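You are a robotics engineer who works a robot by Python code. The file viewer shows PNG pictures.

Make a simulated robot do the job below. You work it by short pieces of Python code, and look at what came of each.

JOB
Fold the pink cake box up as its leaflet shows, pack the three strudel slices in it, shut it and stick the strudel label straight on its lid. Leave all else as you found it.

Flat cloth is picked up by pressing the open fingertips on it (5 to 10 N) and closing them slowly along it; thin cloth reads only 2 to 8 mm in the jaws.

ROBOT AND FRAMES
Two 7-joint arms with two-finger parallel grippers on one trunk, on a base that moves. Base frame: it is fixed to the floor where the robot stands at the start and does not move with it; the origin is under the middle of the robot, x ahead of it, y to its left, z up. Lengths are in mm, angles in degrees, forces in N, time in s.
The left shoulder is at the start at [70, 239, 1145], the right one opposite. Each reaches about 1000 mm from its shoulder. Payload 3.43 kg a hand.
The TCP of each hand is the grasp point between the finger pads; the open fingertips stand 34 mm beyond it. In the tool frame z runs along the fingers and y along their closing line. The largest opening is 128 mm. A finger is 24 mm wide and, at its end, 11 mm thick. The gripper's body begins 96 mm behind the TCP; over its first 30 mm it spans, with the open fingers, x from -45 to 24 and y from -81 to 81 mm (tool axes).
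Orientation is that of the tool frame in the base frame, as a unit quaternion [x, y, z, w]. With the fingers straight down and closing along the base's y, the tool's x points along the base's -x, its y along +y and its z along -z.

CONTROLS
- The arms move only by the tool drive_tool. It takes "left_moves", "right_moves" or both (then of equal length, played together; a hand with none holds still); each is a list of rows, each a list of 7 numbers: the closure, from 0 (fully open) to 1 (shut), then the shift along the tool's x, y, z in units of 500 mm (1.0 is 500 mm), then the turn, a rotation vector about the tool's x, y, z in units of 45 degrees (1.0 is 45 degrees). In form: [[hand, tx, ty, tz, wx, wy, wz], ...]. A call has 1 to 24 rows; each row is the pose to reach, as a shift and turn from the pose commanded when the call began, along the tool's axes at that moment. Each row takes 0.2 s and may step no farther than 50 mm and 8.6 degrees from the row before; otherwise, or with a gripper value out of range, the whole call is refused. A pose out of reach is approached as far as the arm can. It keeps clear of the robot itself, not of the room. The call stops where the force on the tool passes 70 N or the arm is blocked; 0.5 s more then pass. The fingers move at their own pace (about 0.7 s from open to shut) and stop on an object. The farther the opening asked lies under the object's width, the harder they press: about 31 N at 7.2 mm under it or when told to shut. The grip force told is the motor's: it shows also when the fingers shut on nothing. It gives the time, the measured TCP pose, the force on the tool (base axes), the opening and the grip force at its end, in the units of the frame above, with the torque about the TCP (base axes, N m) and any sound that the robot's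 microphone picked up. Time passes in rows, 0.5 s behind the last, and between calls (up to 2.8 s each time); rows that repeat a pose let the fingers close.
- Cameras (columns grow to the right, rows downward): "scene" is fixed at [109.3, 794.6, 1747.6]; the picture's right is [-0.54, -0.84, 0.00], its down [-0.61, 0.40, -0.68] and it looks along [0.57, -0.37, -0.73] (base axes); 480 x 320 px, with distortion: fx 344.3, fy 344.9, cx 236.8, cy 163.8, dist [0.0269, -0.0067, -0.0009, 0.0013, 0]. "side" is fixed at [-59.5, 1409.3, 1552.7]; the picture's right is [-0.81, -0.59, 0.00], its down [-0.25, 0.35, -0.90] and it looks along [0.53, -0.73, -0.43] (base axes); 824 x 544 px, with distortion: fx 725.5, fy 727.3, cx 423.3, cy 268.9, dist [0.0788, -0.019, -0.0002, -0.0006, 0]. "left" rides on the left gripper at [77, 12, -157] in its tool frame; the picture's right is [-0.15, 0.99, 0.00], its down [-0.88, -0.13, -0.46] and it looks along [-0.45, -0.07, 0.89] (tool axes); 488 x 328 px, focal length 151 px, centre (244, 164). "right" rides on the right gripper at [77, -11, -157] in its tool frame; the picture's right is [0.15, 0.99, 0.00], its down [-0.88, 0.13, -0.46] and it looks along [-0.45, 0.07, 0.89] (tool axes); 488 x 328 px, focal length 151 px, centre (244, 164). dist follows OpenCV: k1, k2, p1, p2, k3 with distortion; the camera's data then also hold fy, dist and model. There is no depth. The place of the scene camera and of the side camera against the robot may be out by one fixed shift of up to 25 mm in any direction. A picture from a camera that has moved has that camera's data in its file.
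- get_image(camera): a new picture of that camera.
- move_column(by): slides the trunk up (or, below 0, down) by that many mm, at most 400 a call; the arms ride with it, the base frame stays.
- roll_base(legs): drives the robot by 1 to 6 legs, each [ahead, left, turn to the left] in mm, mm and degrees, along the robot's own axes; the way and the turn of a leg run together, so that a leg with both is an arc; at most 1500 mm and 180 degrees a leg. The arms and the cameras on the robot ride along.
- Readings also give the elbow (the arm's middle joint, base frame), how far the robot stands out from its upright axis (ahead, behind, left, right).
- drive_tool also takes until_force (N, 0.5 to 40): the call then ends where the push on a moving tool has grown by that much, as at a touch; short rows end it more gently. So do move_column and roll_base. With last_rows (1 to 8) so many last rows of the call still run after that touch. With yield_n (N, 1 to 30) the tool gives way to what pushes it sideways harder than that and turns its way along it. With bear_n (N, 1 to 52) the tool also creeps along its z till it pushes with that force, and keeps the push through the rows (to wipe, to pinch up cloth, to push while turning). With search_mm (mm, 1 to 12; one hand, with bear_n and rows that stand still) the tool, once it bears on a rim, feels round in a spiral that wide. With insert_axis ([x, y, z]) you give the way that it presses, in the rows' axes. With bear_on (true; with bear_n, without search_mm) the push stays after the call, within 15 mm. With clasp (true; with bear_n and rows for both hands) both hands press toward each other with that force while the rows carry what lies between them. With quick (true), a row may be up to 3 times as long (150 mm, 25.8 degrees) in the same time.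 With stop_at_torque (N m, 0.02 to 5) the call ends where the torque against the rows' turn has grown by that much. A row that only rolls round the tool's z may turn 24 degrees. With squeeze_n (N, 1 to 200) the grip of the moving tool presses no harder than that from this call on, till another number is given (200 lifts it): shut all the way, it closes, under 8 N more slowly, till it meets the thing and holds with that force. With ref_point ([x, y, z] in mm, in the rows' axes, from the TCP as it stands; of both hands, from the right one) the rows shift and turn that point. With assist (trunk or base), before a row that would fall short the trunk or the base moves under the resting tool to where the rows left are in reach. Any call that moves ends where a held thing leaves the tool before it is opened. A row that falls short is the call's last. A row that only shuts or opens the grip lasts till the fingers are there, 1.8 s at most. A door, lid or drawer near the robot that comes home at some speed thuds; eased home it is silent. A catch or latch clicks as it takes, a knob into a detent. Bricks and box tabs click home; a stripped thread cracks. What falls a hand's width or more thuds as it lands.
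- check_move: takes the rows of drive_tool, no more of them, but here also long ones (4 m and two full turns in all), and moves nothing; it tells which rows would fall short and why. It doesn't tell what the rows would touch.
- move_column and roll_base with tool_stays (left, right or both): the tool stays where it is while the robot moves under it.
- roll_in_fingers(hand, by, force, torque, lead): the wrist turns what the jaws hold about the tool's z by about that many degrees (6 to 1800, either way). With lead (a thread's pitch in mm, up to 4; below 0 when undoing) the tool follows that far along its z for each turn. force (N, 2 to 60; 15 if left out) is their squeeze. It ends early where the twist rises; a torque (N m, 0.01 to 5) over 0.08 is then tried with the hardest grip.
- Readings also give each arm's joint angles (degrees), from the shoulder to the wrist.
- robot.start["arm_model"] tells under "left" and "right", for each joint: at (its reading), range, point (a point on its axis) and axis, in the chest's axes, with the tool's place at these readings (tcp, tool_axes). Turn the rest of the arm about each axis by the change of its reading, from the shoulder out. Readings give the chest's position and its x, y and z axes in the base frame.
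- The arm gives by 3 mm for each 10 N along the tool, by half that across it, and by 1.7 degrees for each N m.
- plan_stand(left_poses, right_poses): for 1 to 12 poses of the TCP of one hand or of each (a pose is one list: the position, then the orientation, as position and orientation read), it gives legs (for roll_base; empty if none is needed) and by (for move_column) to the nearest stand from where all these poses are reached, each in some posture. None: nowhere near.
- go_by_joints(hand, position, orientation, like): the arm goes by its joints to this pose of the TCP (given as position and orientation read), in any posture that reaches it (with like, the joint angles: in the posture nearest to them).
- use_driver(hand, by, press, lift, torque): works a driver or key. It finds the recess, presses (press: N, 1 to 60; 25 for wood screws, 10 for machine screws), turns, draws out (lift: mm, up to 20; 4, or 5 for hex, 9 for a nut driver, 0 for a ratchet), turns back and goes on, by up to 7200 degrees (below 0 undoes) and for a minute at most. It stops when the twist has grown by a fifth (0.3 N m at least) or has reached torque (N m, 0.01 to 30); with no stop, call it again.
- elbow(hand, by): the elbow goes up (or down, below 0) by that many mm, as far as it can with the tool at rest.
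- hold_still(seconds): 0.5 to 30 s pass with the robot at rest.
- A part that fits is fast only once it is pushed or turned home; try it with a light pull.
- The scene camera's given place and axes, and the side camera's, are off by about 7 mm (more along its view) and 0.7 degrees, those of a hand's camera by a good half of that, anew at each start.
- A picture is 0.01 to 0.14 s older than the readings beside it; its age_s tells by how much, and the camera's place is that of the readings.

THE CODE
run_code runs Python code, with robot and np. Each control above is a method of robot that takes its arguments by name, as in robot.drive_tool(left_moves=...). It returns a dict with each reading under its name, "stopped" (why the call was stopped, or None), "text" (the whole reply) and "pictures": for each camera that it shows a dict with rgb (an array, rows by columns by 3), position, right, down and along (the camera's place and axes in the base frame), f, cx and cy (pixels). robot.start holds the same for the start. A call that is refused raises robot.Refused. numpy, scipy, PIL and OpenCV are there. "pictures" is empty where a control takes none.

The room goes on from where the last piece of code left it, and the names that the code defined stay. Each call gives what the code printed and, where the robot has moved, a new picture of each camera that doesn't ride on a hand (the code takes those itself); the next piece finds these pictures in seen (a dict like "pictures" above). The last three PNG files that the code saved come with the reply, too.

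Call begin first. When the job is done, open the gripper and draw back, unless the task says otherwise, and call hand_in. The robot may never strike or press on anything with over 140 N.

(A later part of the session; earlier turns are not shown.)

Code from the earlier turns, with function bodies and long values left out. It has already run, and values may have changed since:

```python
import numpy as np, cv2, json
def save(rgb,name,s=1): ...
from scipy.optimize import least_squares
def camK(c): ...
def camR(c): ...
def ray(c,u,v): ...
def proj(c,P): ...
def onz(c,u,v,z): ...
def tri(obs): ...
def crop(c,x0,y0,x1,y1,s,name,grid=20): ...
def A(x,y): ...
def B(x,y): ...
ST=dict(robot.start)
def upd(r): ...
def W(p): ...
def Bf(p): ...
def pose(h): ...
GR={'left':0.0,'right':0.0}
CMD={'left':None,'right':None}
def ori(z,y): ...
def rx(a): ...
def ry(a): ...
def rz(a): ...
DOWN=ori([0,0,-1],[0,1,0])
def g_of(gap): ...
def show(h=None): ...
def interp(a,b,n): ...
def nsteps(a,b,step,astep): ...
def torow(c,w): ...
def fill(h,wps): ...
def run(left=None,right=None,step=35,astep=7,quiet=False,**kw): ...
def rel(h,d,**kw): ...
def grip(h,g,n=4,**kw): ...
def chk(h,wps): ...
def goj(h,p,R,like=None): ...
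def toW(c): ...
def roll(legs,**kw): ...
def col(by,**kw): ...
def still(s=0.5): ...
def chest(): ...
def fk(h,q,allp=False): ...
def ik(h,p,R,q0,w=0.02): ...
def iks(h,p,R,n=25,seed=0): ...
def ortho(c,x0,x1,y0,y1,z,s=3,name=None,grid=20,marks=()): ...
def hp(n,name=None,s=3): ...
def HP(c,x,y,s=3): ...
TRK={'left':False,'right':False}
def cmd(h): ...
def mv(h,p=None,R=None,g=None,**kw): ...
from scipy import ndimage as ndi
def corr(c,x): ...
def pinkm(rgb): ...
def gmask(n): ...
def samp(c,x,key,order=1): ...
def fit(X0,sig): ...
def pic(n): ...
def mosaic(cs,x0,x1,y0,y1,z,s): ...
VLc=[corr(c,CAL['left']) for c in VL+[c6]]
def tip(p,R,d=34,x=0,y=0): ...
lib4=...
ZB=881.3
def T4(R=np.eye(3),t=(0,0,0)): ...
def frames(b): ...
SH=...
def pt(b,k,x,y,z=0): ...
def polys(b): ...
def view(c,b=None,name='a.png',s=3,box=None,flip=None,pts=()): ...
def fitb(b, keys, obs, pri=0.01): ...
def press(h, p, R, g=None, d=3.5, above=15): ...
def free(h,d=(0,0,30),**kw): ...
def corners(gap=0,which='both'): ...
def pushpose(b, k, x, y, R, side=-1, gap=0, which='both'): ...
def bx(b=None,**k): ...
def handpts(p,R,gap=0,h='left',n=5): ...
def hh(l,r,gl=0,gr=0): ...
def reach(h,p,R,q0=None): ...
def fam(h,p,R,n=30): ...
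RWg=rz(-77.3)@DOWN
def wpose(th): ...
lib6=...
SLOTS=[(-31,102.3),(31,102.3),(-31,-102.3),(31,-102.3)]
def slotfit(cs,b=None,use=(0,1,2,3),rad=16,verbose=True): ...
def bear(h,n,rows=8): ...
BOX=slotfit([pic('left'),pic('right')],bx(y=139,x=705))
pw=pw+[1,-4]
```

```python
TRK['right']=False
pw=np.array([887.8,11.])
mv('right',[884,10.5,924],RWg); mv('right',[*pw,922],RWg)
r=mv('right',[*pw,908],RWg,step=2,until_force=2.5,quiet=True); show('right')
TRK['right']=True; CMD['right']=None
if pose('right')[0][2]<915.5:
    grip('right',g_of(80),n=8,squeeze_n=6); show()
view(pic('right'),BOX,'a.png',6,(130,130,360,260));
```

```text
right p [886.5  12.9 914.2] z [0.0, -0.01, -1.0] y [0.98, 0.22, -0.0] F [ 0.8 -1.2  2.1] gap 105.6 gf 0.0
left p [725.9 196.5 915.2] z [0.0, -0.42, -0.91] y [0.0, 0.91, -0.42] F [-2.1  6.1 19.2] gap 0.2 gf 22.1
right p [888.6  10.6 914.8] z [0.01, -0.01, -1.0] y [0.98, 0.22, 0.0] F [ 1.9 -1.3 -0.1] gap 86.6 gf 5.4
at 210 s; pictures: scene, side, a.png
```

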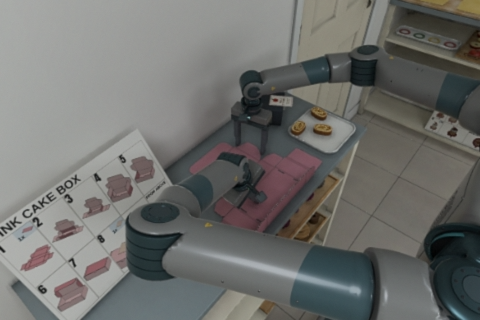

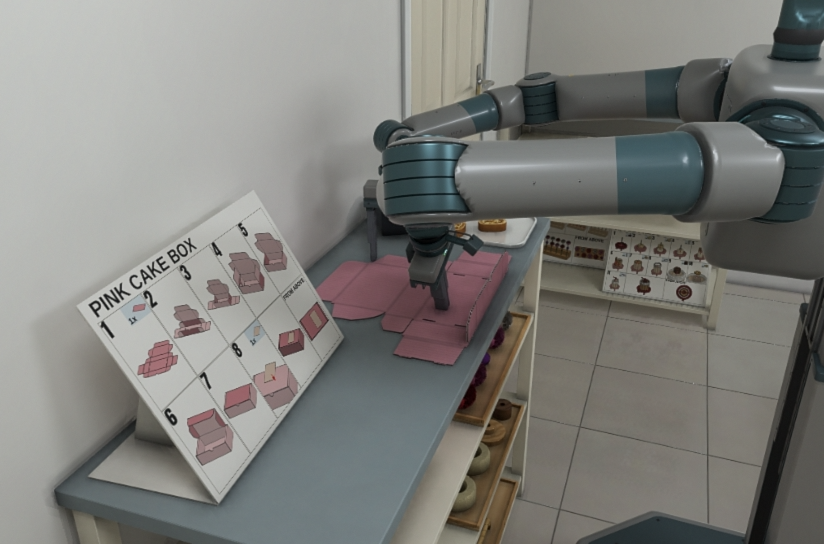

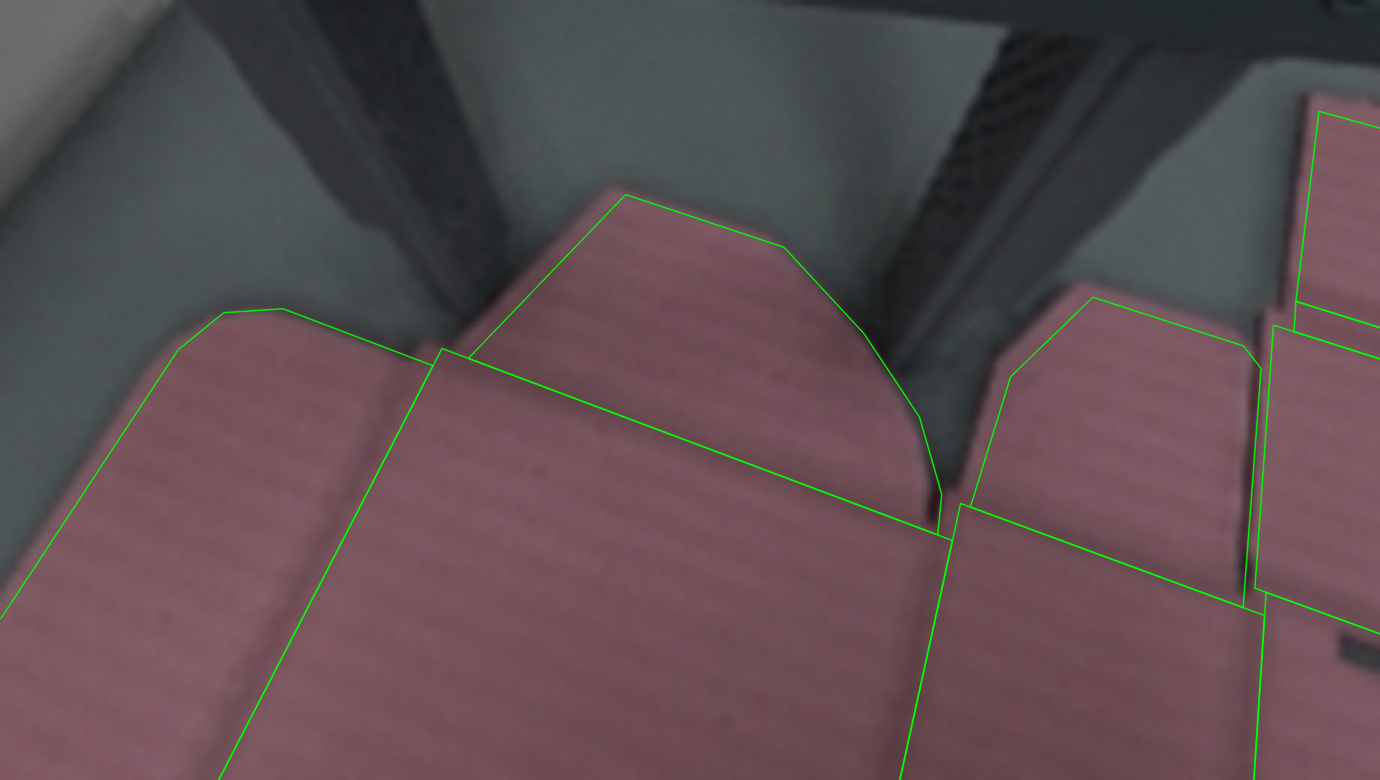

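```python
BOX.update(x=705.)
Tg=np.linalg.inv(frames(BOX)['LID'])@T4(*cmd('right')[::-1])
run(right=[wpose(t) for t in (2,4,7,10)],step=4,astep=2); still(.5); show()
view(pic('right'),bx(B=10,LID=5),'a.png');
```

```text
left p [724.8 196.  915.4] z [0.0, -0.42, -0.91] y [-0.0, 0.91, -0.42] F [-1.9  6.2 18.6] gap 0.2 gf 21.6
right p [876.3   9.3 940.1] z [0.27, -0.01, -0.96] y [0.94, 0.22, 0.26] F [ 2.5 -4.3 -0.7] gap 84.7 gf 4.9
at 213 s; pictures: scene, side, a.png
```

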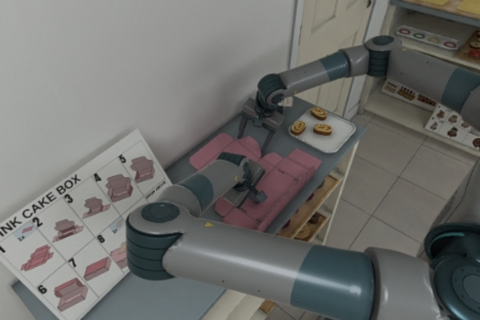

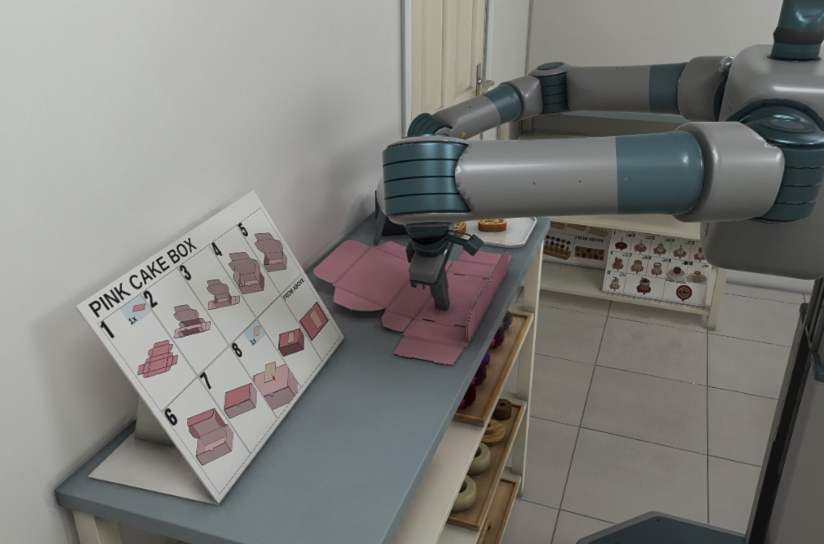

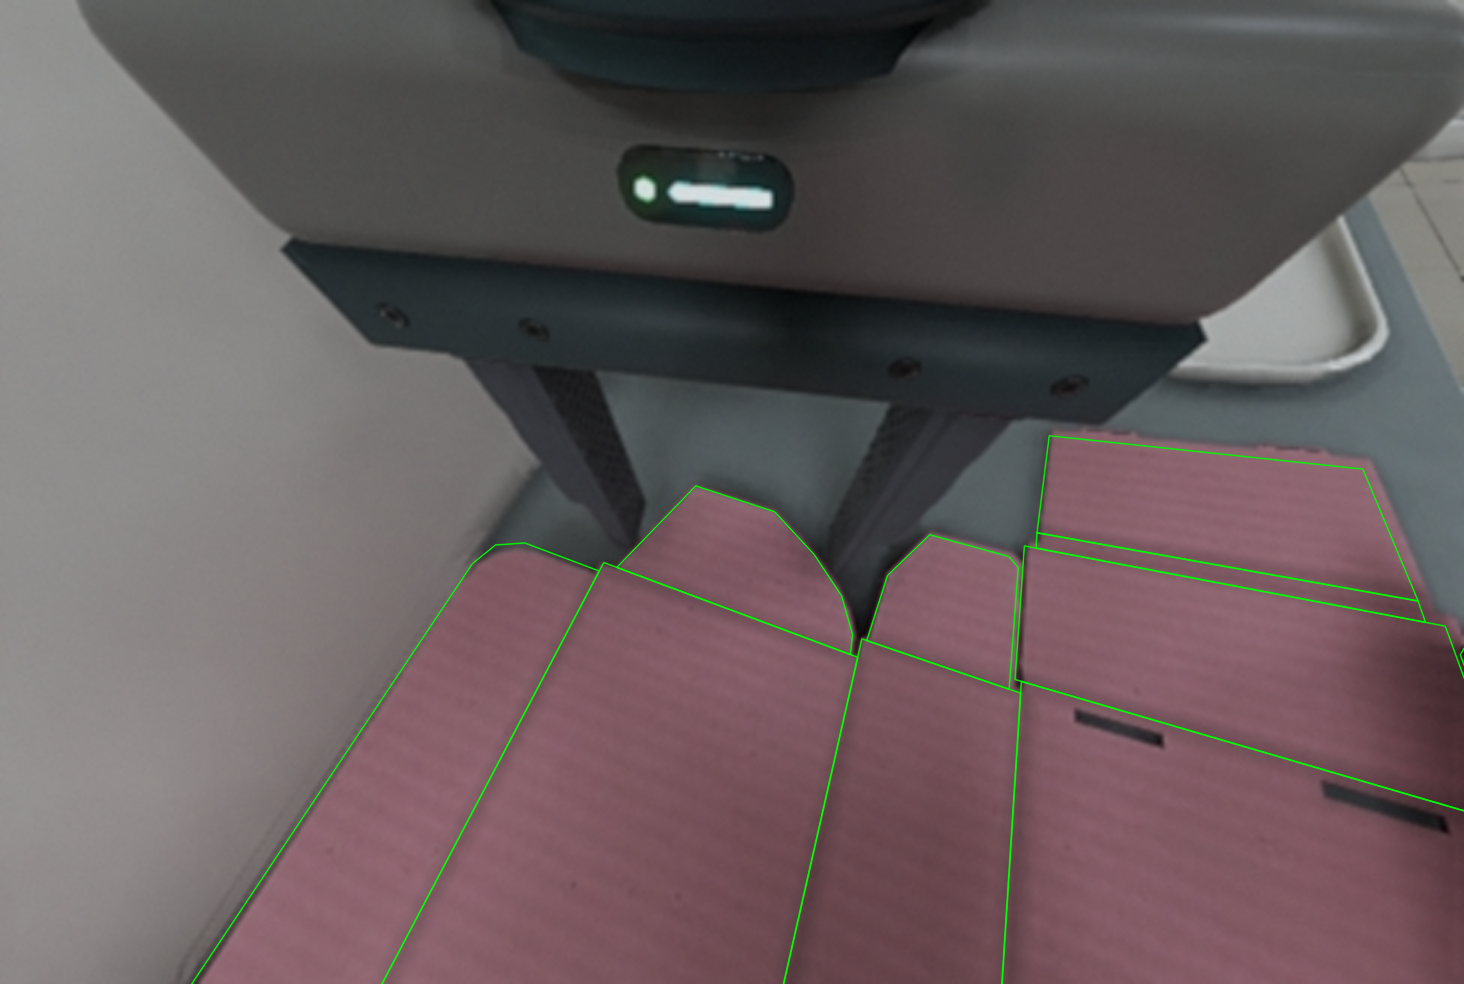

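```python
GR['right']=g_of(60)
for seg in ((15,20,25),(30,35,40),(45,50)):
    print(hh(pose('left'),wpose(seg[-1]),0,85))
    r=run(right=[wpose(t) for t in seg],step=5,astep=2.5); show('right')
    if r['stopped']: break
view(pic('right'),bx(B=50,LID=16),'a.png'); view(pic('side'),bx(B=50,LID=16),'c.png',4,(270,140,570,400));
```

```text
56.7
>> stopped in row 5 (right hand): the held thing left the tool; the commanded pose is now the measured one
STOPPED stopped in row 5 (right hand): the held thing left the tool; the commanded pose is now the measured one
right p [868.3  13.5 953.1] z [0.39, -0.0, -0.92] y [0.9, 0.22, 0.38] F [ 0.4 -0.3 -0.1] gap 74.3 gf 0.0
at 215 s; pictures: scene, side, a.png, c.png
```

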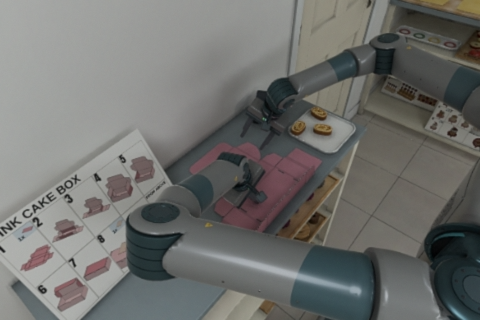

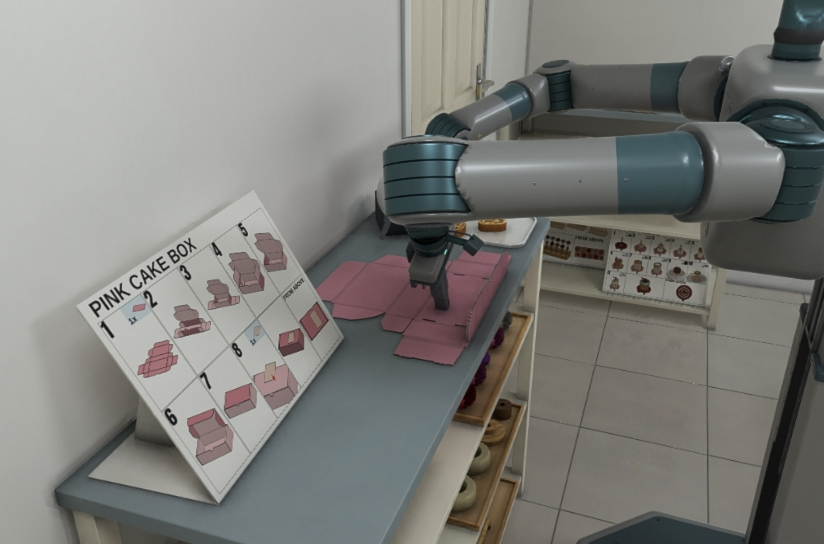

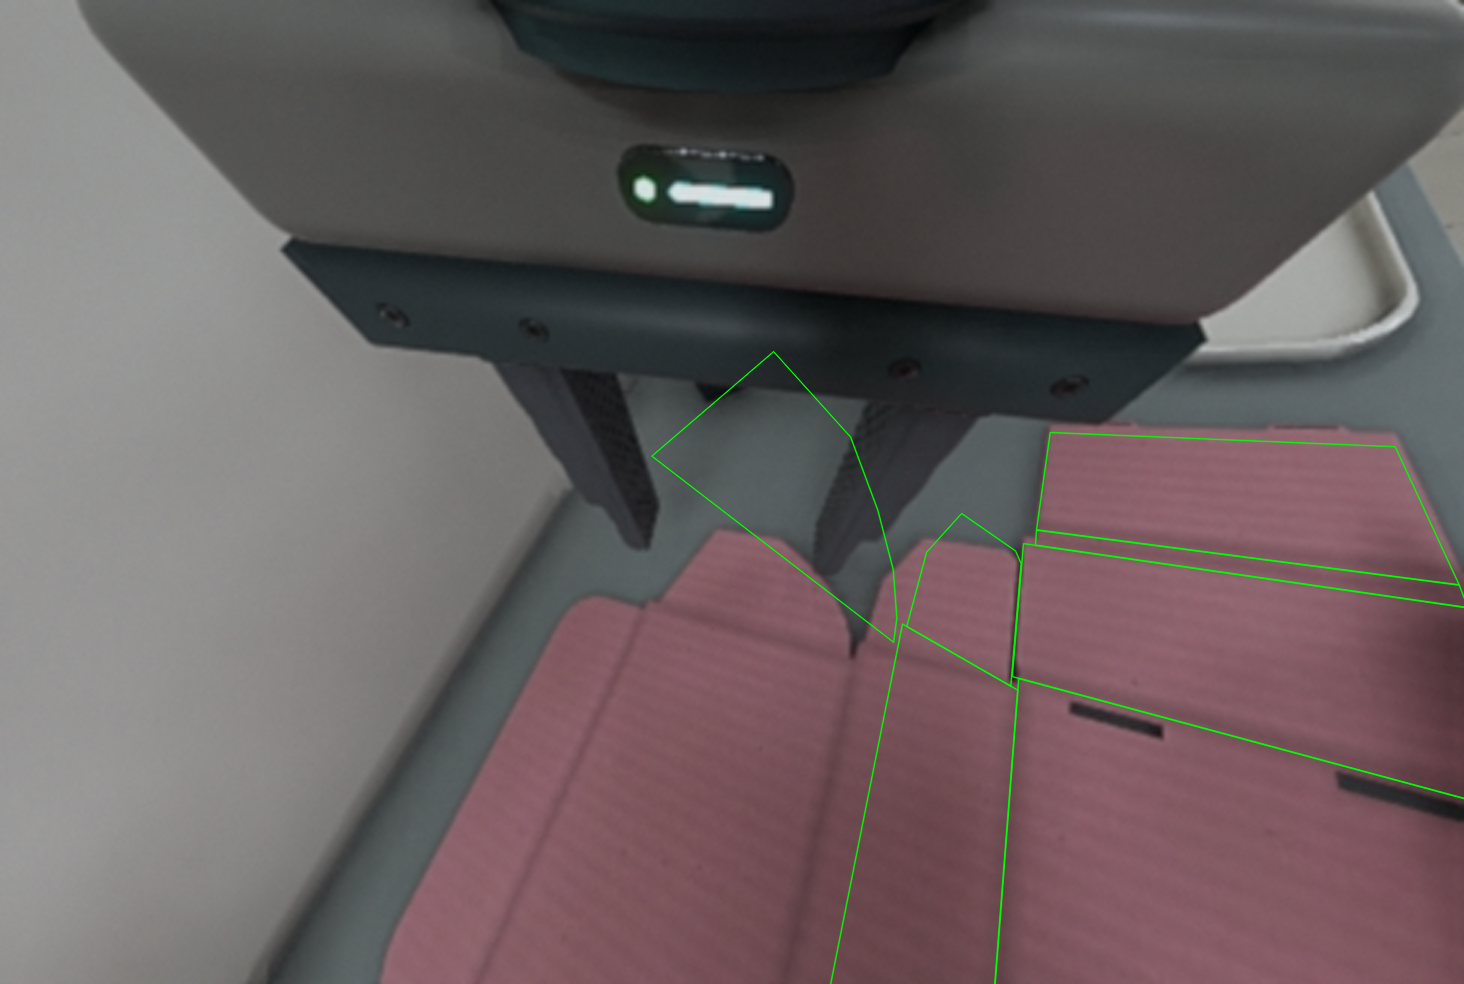

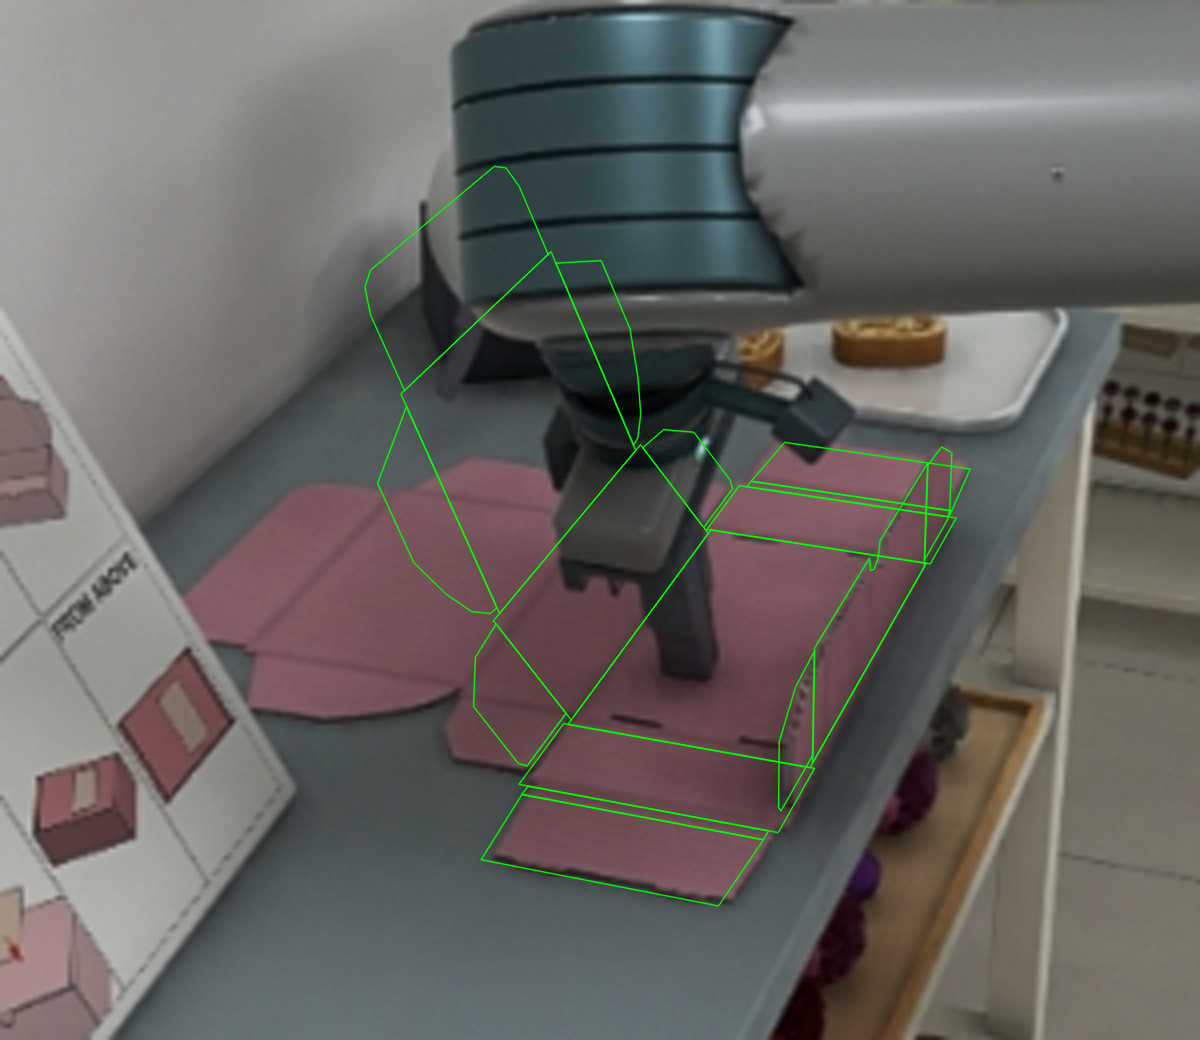

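```python
TRK['right']=False
mv('right',[840,-60,1060],rz(-30)@DOWN,1.0,squeeze_n=200)
mv('right',[860,-170,1050],DOWN,0.0); c7=pic('right')
ortho(c7,600,1060,-340,0,882,3,'a.png'); ortho(c7,780,1060,-340,0,958,4,'b.png')
ortho(VLc[3],780,1060,-340,0,958,4,'c.png');
```

```text
at 219 s; pictures: scene, side, a.png, b.png, c.png
```

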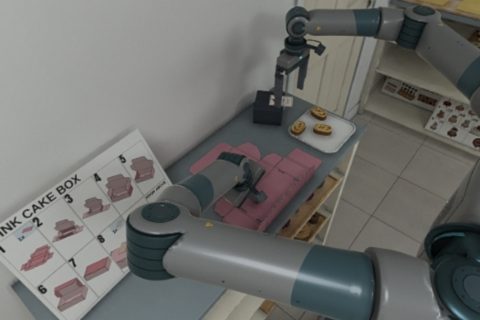

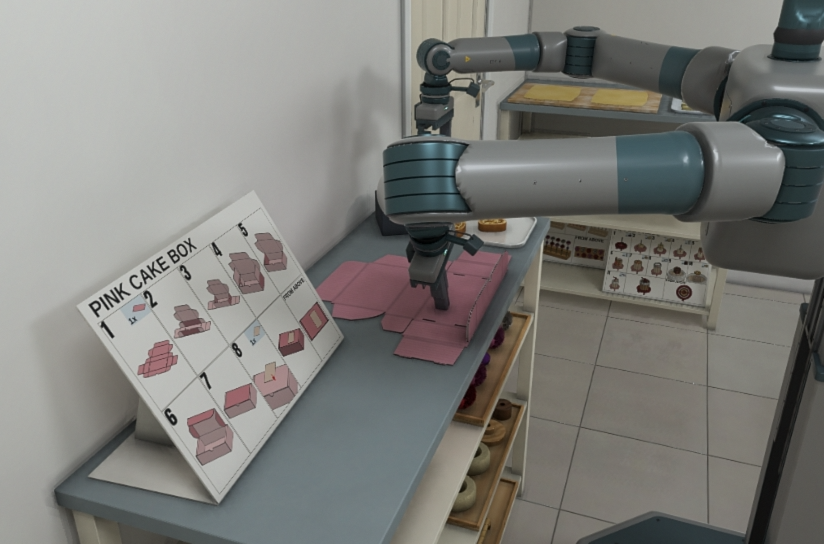

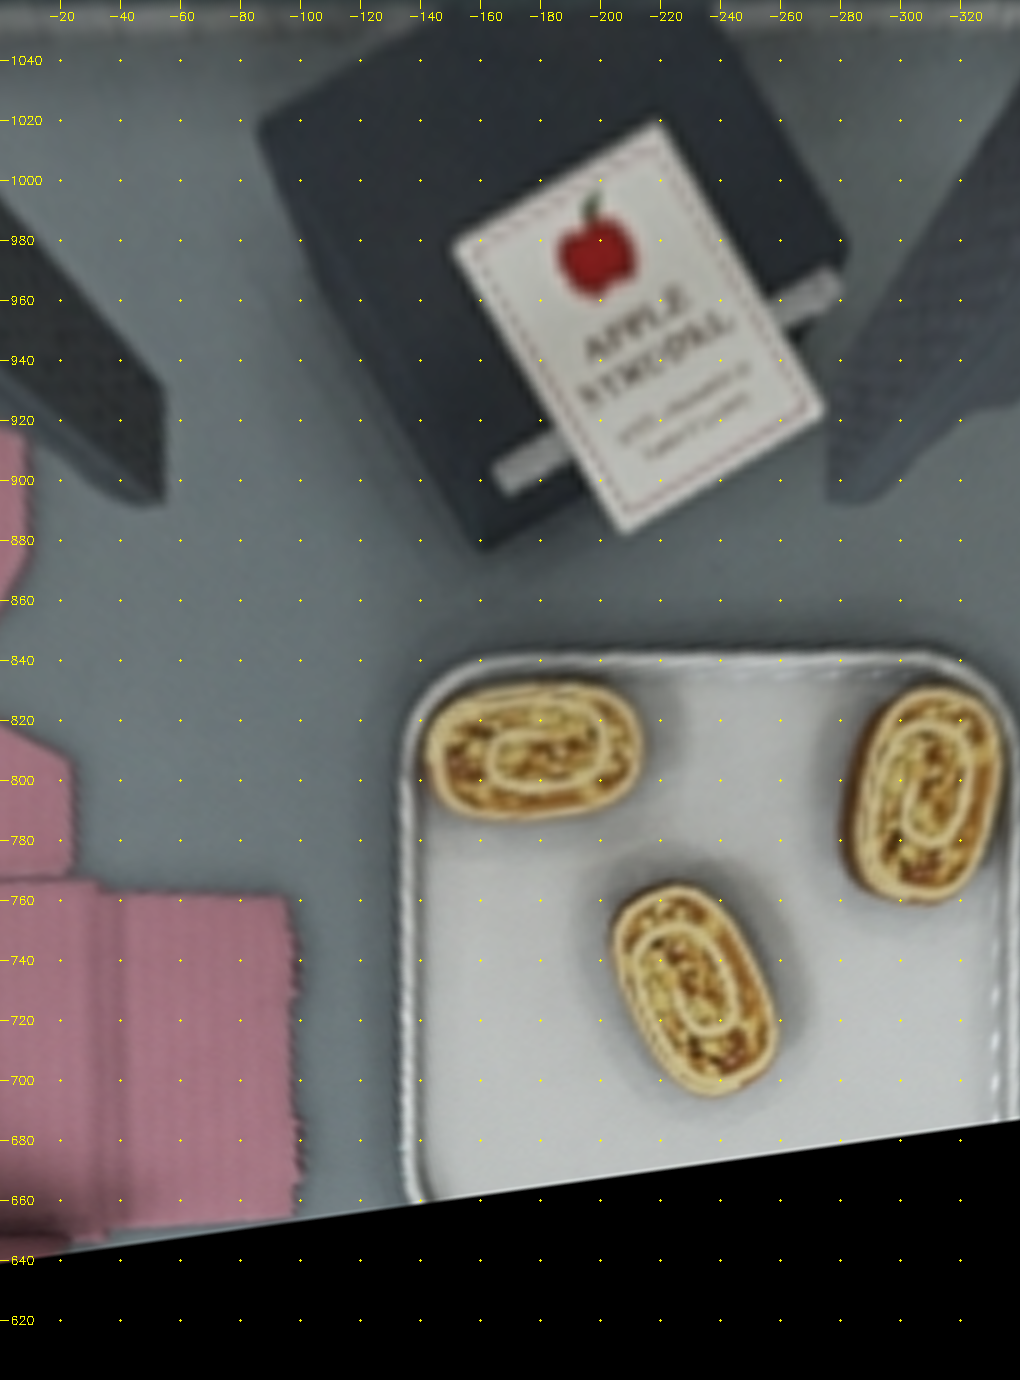

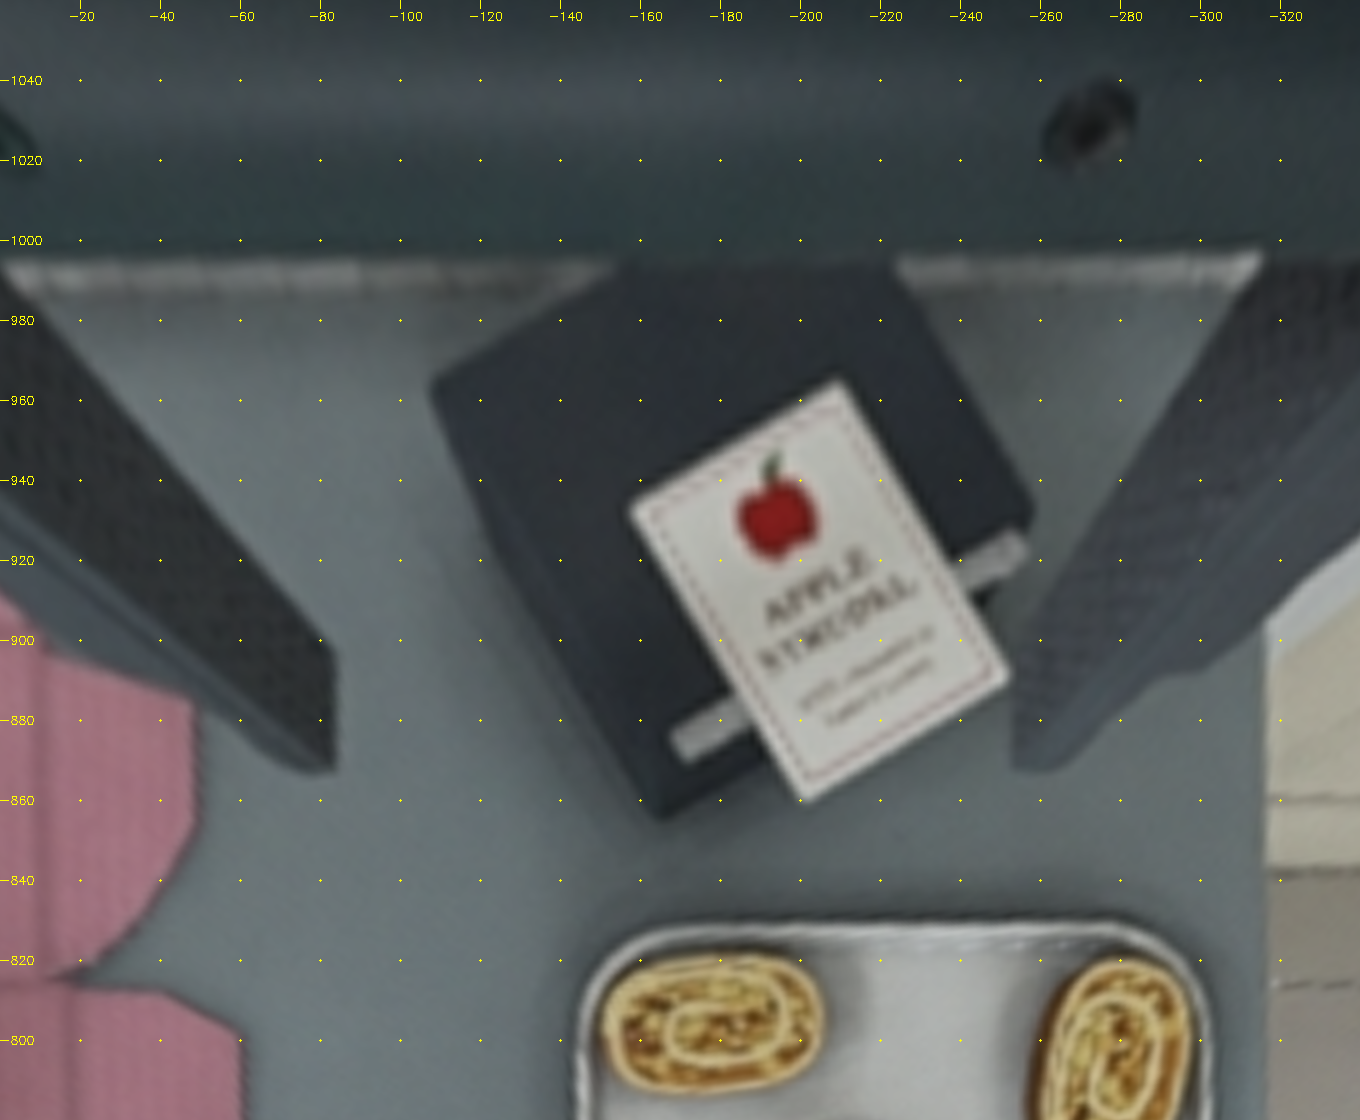

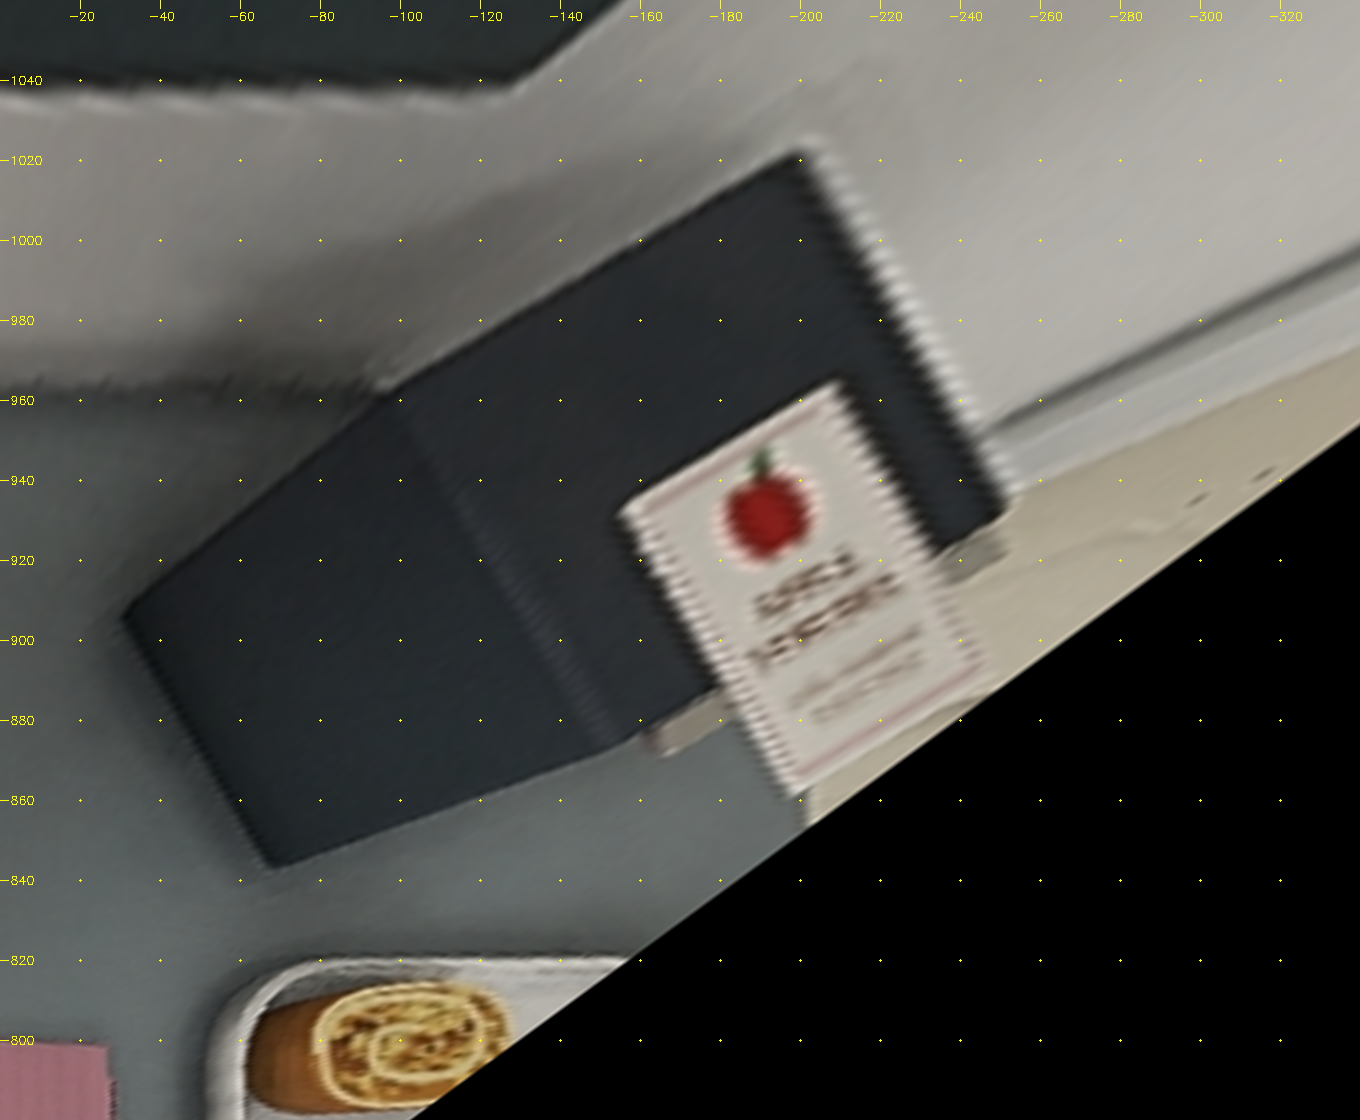

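```python
lib4=lib4.replace("f['base']=T4(rz(b['yaw']),(b['x'],b['y'],b['z']))","f['base']=T4(rz(b['yaw']),(b['x'],b['y'],b['z']))@T4(ry(-b.get('tilt',0.)),(-58.6,0,0))@T4(t=(58.6,0,0))")
exec(lib4[lib4.index('def frames'):lib4.index('ear=')]); BOX['tilt']=0.
lib7=r'''
def sdbox(P,c,h,R=np.eye(3)):
    q=np.abs((P-c)@R)-h; return np.linalg.norm(np.maximum(q,0),axis=1)+np.minimum(q.max(1),0)
def envd(P):
    d={'table':sdbox(P,[832,230,860],np.array([216,590,20])),'wall':1047-P[:,0],'disp':sdbox(P,[940,-185,920],np.array([62,58,41]),rz(31)),
       'tray':sdbox(P,[739,-236,895],np.array([105,104,16])),'leaf':sdbox(P,[925,565,1010],np.array([4,216,150]),ry(28.5)),'leafst':sdbox(P,[960,565,885],np.array([90,210,6]))}
    return {k:round(float(v.min())) for k,v in d.items() if v.min()<40}
def boxd(P,b,lim=15):
    f=frames(b); out={}
    for k,v in SH.items():
        Q=(P-f[k][:3,3])@f[k][:3,:3]; V=np.array(v,float); E=np.roll(V,-1,0)-V
        m=np.abs(Q[:,2])<lim+1
        if not m.any(): continue
        Q=Q[m]; D=Q[:,None,:2]-V[None]; t=np.clip((D*E).sum(2)/(E*E).sum(1),0,1); de=np.linalg.norm(D-t[...,None]*E,axis=2).min(1)
        cr=((V[None,:,1]>Q[:,None,1])!=((V+E)[None,:,1]>Q[:,None,1]))&(D[...,0]<E[:,0]*D[...,1]/np.where(E[:,1]==0,1e-9,E[:,1]))
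        de[cr.sum(1)%2==1]=0; d=np.hypot(de,Q[:,2]).min()-1.2
        if d<lim: out[k]=round(float(d),1)
    return out
def clear(h,p,R,gap=0,b=None,lim=15):
    P=handpts(np.array(p,float),R,gap,h,n=3); return envd(P),(boxd(P,b,lim) if b is not None else None)
def attach(b,k,M):
    M=frames(b)[k]@M; return (M[:3,3],M[:3,:3])
def relto(b,k,p,R): return np.linalg.inv(frames(b)[k])@T4(R,p)
'''
exec(lib7); open('lib7.py','w').write(lib7)
# left on the front wall: F frame x up, y = -Y (right), z inner (+X)
def gripF(yy,lean,cam):
    z=np.array([-np.cos(np.radians(lean)),np.sin(np.radians(lean)),0]); R=ori(z,[0,0,cam]); return T4(R,np.array([24,yy,0])-34*z)
def gripLid(al,x0=45,hw=55):
    z=np.array([-np.sin(np.radians(al)),np.cos(np.radians(al)),0]); R=ori(z,[0,0,1])
    if R[0,0]<0: R=ori(z,[0,0,-1])
    return T4(R,np.array([x0,-hw,0])-34*z)
GL=gripF(55,20,-1); GRt=gripLid(35)
print('cam dir',attach(BOX,'F',GL)[1][:,0])
states=[bx(),bx(tilt=42,F=80,B=-4,LID=-2),bx(tilt=30,F=95,B=20,LID=5),bx(tilt=10,F=90,B=45,LID=5),bx(F=88,B=70,LID=0),bx(F=82,B=100,LID=-20),bx(F=80,B=127,LID=-40),bx(F=90,B=90,LID=-10)]
ql=qr=None
for i,b in enumerate(states):
    l=attach(b,'F',GL); r_=attach(b,'LID',GRt)
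    print(i,'L',clear('left',*l,2,b)); ql=reach('left',*l,ql)
    if i: print('  R',clear('right',*r_,40 if i==1 else 2,b),hh(l,r_,2,2)); qr=reach('right',*r_,qr)
```

```text
cam dir [ 0.  -0.9  0.3]
0 L ({'table': 21}, {'F': -0.2})
left err 0.0 q [  90.6   18.8 -109.5  112.8  -98.3   52.     6.2] margin 31 elbow [ 647.4  495.5 1266.9]
1 L ({'table': 4}, {'F': -0.2})
left err 2.1 q [  99.1  -17.1 -147.   134.6 -164.    92.1   79.5] margin 0 elbow [ 634.7  243.8 1310.2]
  R ({'wall': 18}, {}) 205.9
right err 0.0 q [ 75.7  23.2 -84.8  45.2 -29.8  94.1 -42.5] margin 21 elbow [ 624.9 -231.  1175.2]
2 L ({'table': 14}, {'F': -0.2})
left err 0.0 q [ 111.7   -3.5 -140.4  129.9 -152.7   48.    72. ] margin 7 elbow [ 636.9  339.6 1407.5]
  R ({}, {'LID': -0.2, 'WR': -0.2}) 148.8
right err 0.0 q [ 76.2  31.5 -82.9  64.1 -38.   78.8 -49.5] margin 36 elbow [ 602.3 -288.2 1185.9]
3 L ({'table': 19}, {'F': -0.2})
left err 0.0 q [ 118.7   -5.  -146.   121.2 -143.1   18.9   69.6] margin 1 elbow [ 617.3  331.4 1453.8]
  R ({}, {'LID': -0.2, 'WR': -0.2}) 122.4
right err 0.0 q [ 74.   31.5 -82.9  64.  -40.7  75.6 -54.8] margin 39 elbow [ 598.8 -287.9 1171.6]
4 L ({'table': 21}, {'F': -0.2})
left err 0.1 q [ 118.6   -3.9 -147.   115.2 -101.5    8.7   29.4] margin 0 elbow [ 618.7  340.1 1453.4]
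  R ({}, {'LID': -0.2, 'WR': -0.2}) 84.4
right err 0.0 q [ 72.5  37.1 -82.4  76.8 -46.1  65.3 -57.1] margin 50 elbow [ 575.8 -324.5 1168.3]
5 L ({'table': 19}, {'F': -0.2})
left err 0.0 q [ 112.5    3.4 -137.6  119.7 -120.9   25.7   41.8] margin 9 elbow [ 637.1  390.4 1415.2]
  R ({}, {'LID': -0.2, 'WR': -0.2}) 68.2
right err 0.0 q [ 71.6  44.2 -82.7  93.1 -53.2  53.9 -56. ] margin 51 elbow [ 544.1 -367.3 1172.8]
6 L ({'table': 19}, {'F': -0.2})
left err 0.0 q [ 111.2    4.4 -136.   121.1 -125.1   29.7   44.4] margin 11 elbow [ 640.   396.8 1406.4]
  R ({}, {'LID': -0.2, 'WR': -0.2}) 63.6
right err 0.0 q [ 70.   48.6 -83.9 103.1 -60.   45.6 -55.4] margin 41 elbow [ 520.2 -391.6 1170.5]
7 L ({'table': 21}, {'F': -0.2})
left err 0.0 q [ 107.3    9.2 -131.1  113.6  -92.8   29.    11.7] margin 16 elbow [ 645.5  430.9 1380.1]
  R ({}, {'LID': -0.2, 'WR': -0.2}) 53.3
right err 0.0 q [ 71.6  43.2 -82.1  90.8 -52.8  55.2 -56.8] margin 53 elbow [ 548.8 -361.5 1171.8]
at 219 s; pictures: none, as the robot has not moved
```

```python
mv('right',[820,-200,1080],DOWN,g_of(45))
free('left',[0,0,90],quiet=True)
BOX=slotfit([pic('left')],BOX)
def gripF(yy,lean,cam,x0=28):
    z=np.array([-np.cos(np.radians(lean)),np.sin(np.radians(lean)),0]); R=ori(z,[0,0,cam]); return T4(R,np.array([x0,yy,0])-34*z)
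GL=gripF(52,20,-1)
pl,Rl=attach(bx(F=90),'F',GL)
mv('left',pl-Rl[:,2]*70,Rl,g_of(30)); show('left'); print(ST['left_joint angles'],W(ST['left_elbow']))
chk('left',[(pl,Rl)]+[attach(bx(F=90,tilt=t),'F',GL) for t in (10,20,30,40,50,56)]);
view(pic('left'),BOX,'a.png');
```

```text
left 0 0.9 [671.1 236.8]
left 1 0.96 [733.6 238.2]
left 3 0.94 [737.4  34.2]
box [704.4 135.4   1.2] rms 0.17
short left 4.0
left p [ 644.   119.6 1004.1] z [0.0, -0.34, -0.94] y [-1.0, -0.02, 0.0] F [ 0.9 -0.2  0.1] gap 30.0 gf 0.1
[107.3, 19.3, -118.3, 119.2, -89.1, 43.1, 7.9] [ 632.6  502.6 1380.9]
every row is in reach
at 226 s; pictures: scene, side, a.png
```

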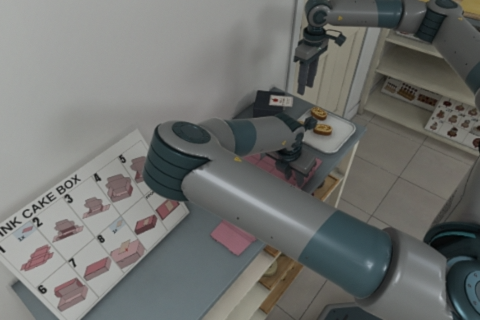

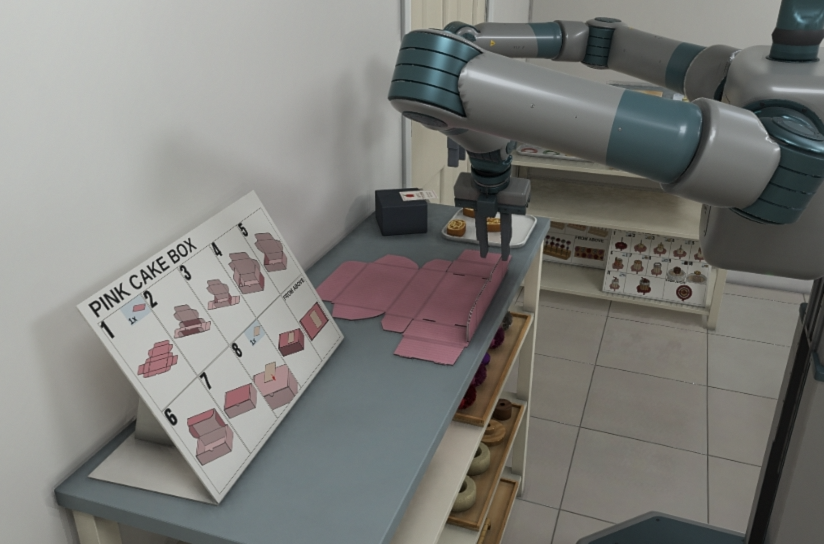

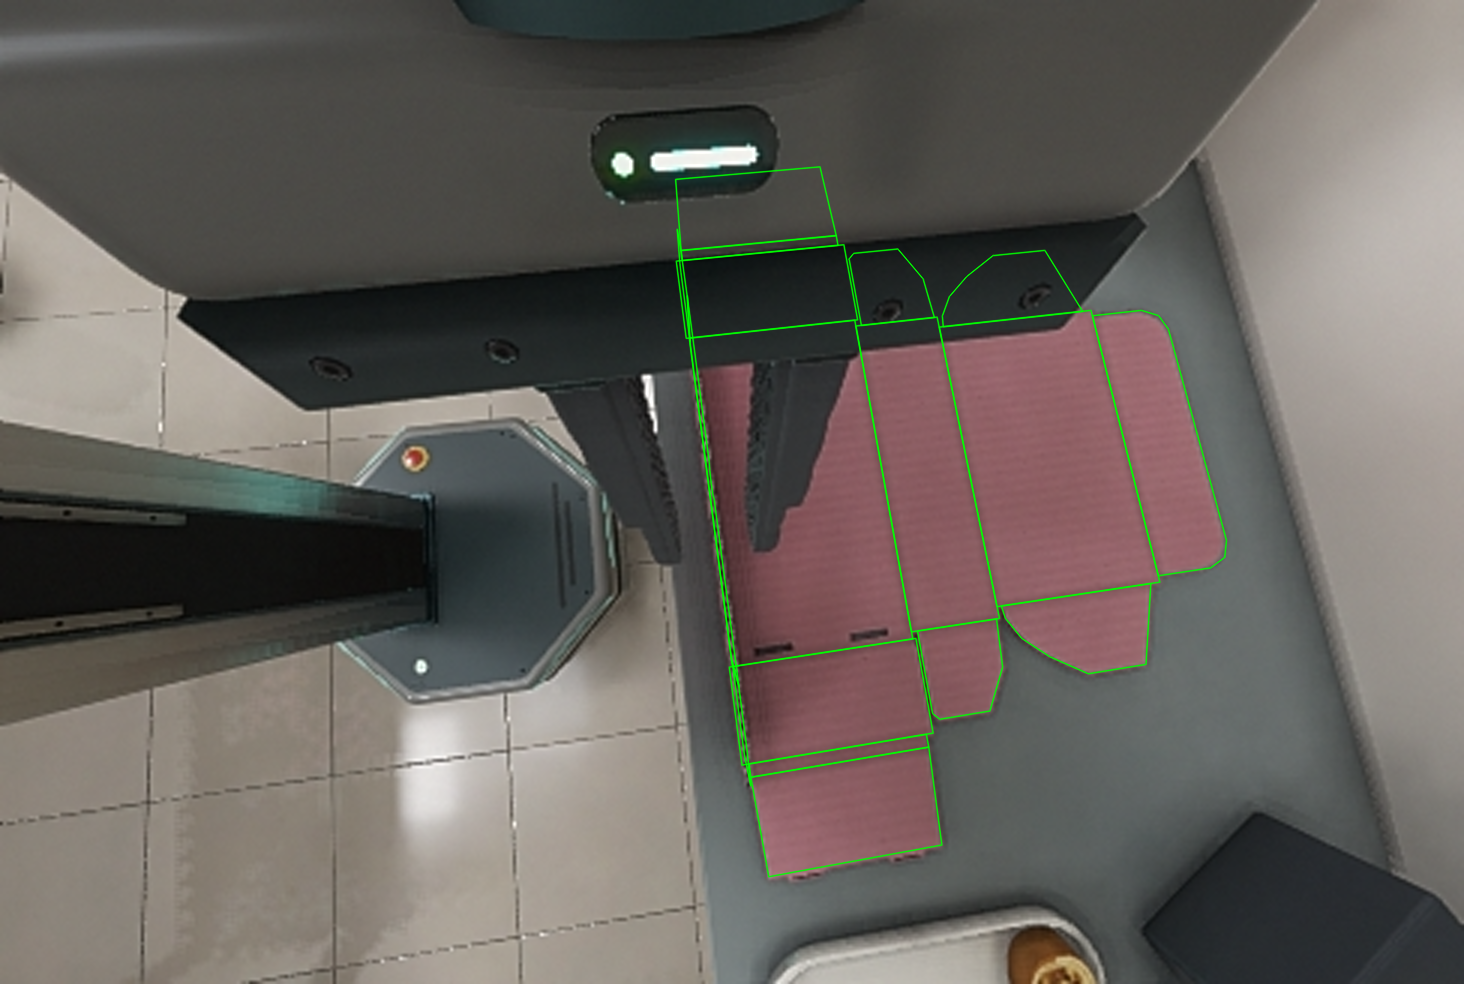

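```python
mv('left',pl-Rl[:,2]*20,Rl); mv('left',pl,Rl,step=10); 
grip('left',1.0,n=6,squeeze_n=20); show('left')
pl2,Rl2=pose('left')
# the wall now lies between the pads: take the box pose from the hand
M=T4(Rl2,pl2)@np.linalg.inv(GL); print(M[:3,3],frames(bx(F=90))['F'][:3,3])
BOX.update(F=90.)
for seg in ((5,10,20),(30,40,50)):
    run(left=[attach(bx(tilt=t,z=ZB+min(t,20)/10),'F',GL) for t in seg],step=8,astep=3); still(.5); show('left'); print(W(ST['left_ft_torque'])*100,ST['left_joint angles'])
b=bx(tilt=40,F=80,B=-4,LID=-2,z=ZB+2)
cs=pic('side'); view(cs,b,'c.png',4,(270,120,570,400)); cr=pic('right'); view(cr,b,'b.png'); cl=pic('left'); view(cl,b,'a.png');
```

```text
left p [645.3  95.1 941.3] z [0.0, -0.34, -0.94] y [-1.0, -0.02, 0.0] F [-1.1  0.3  0.1] gap 2.6 gf 18.4
[644.3 135.7 881.5] [645.8 134.2 881.3]
left p [627.9  93.6 937.1] z [0.33, -0.34, -0.88] y [-0.94, -0.02, -0.34] F [ 0.2 -0.2 -0.2] gap 2.7 gf 19.1
[0.4 8.2 0. ] [97.1, 12.2, -121.0, 128.6, -135.9, 58.0, 41.8]
left p [601.6  93.2 923.4] z [0.72, -0.32, -0.61] y [-0.65, -0.01, -0.76] F [ 0.5  0.4 -0.4] gap 2.7 gf 18.8
[-0.3  9.5  0. ] [97.2, -12.5, -143.1, 135.7, -164.1, 92.3, 74.6]
at 237 s; pictures: scene, side, c.png, b.png, a.png
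```

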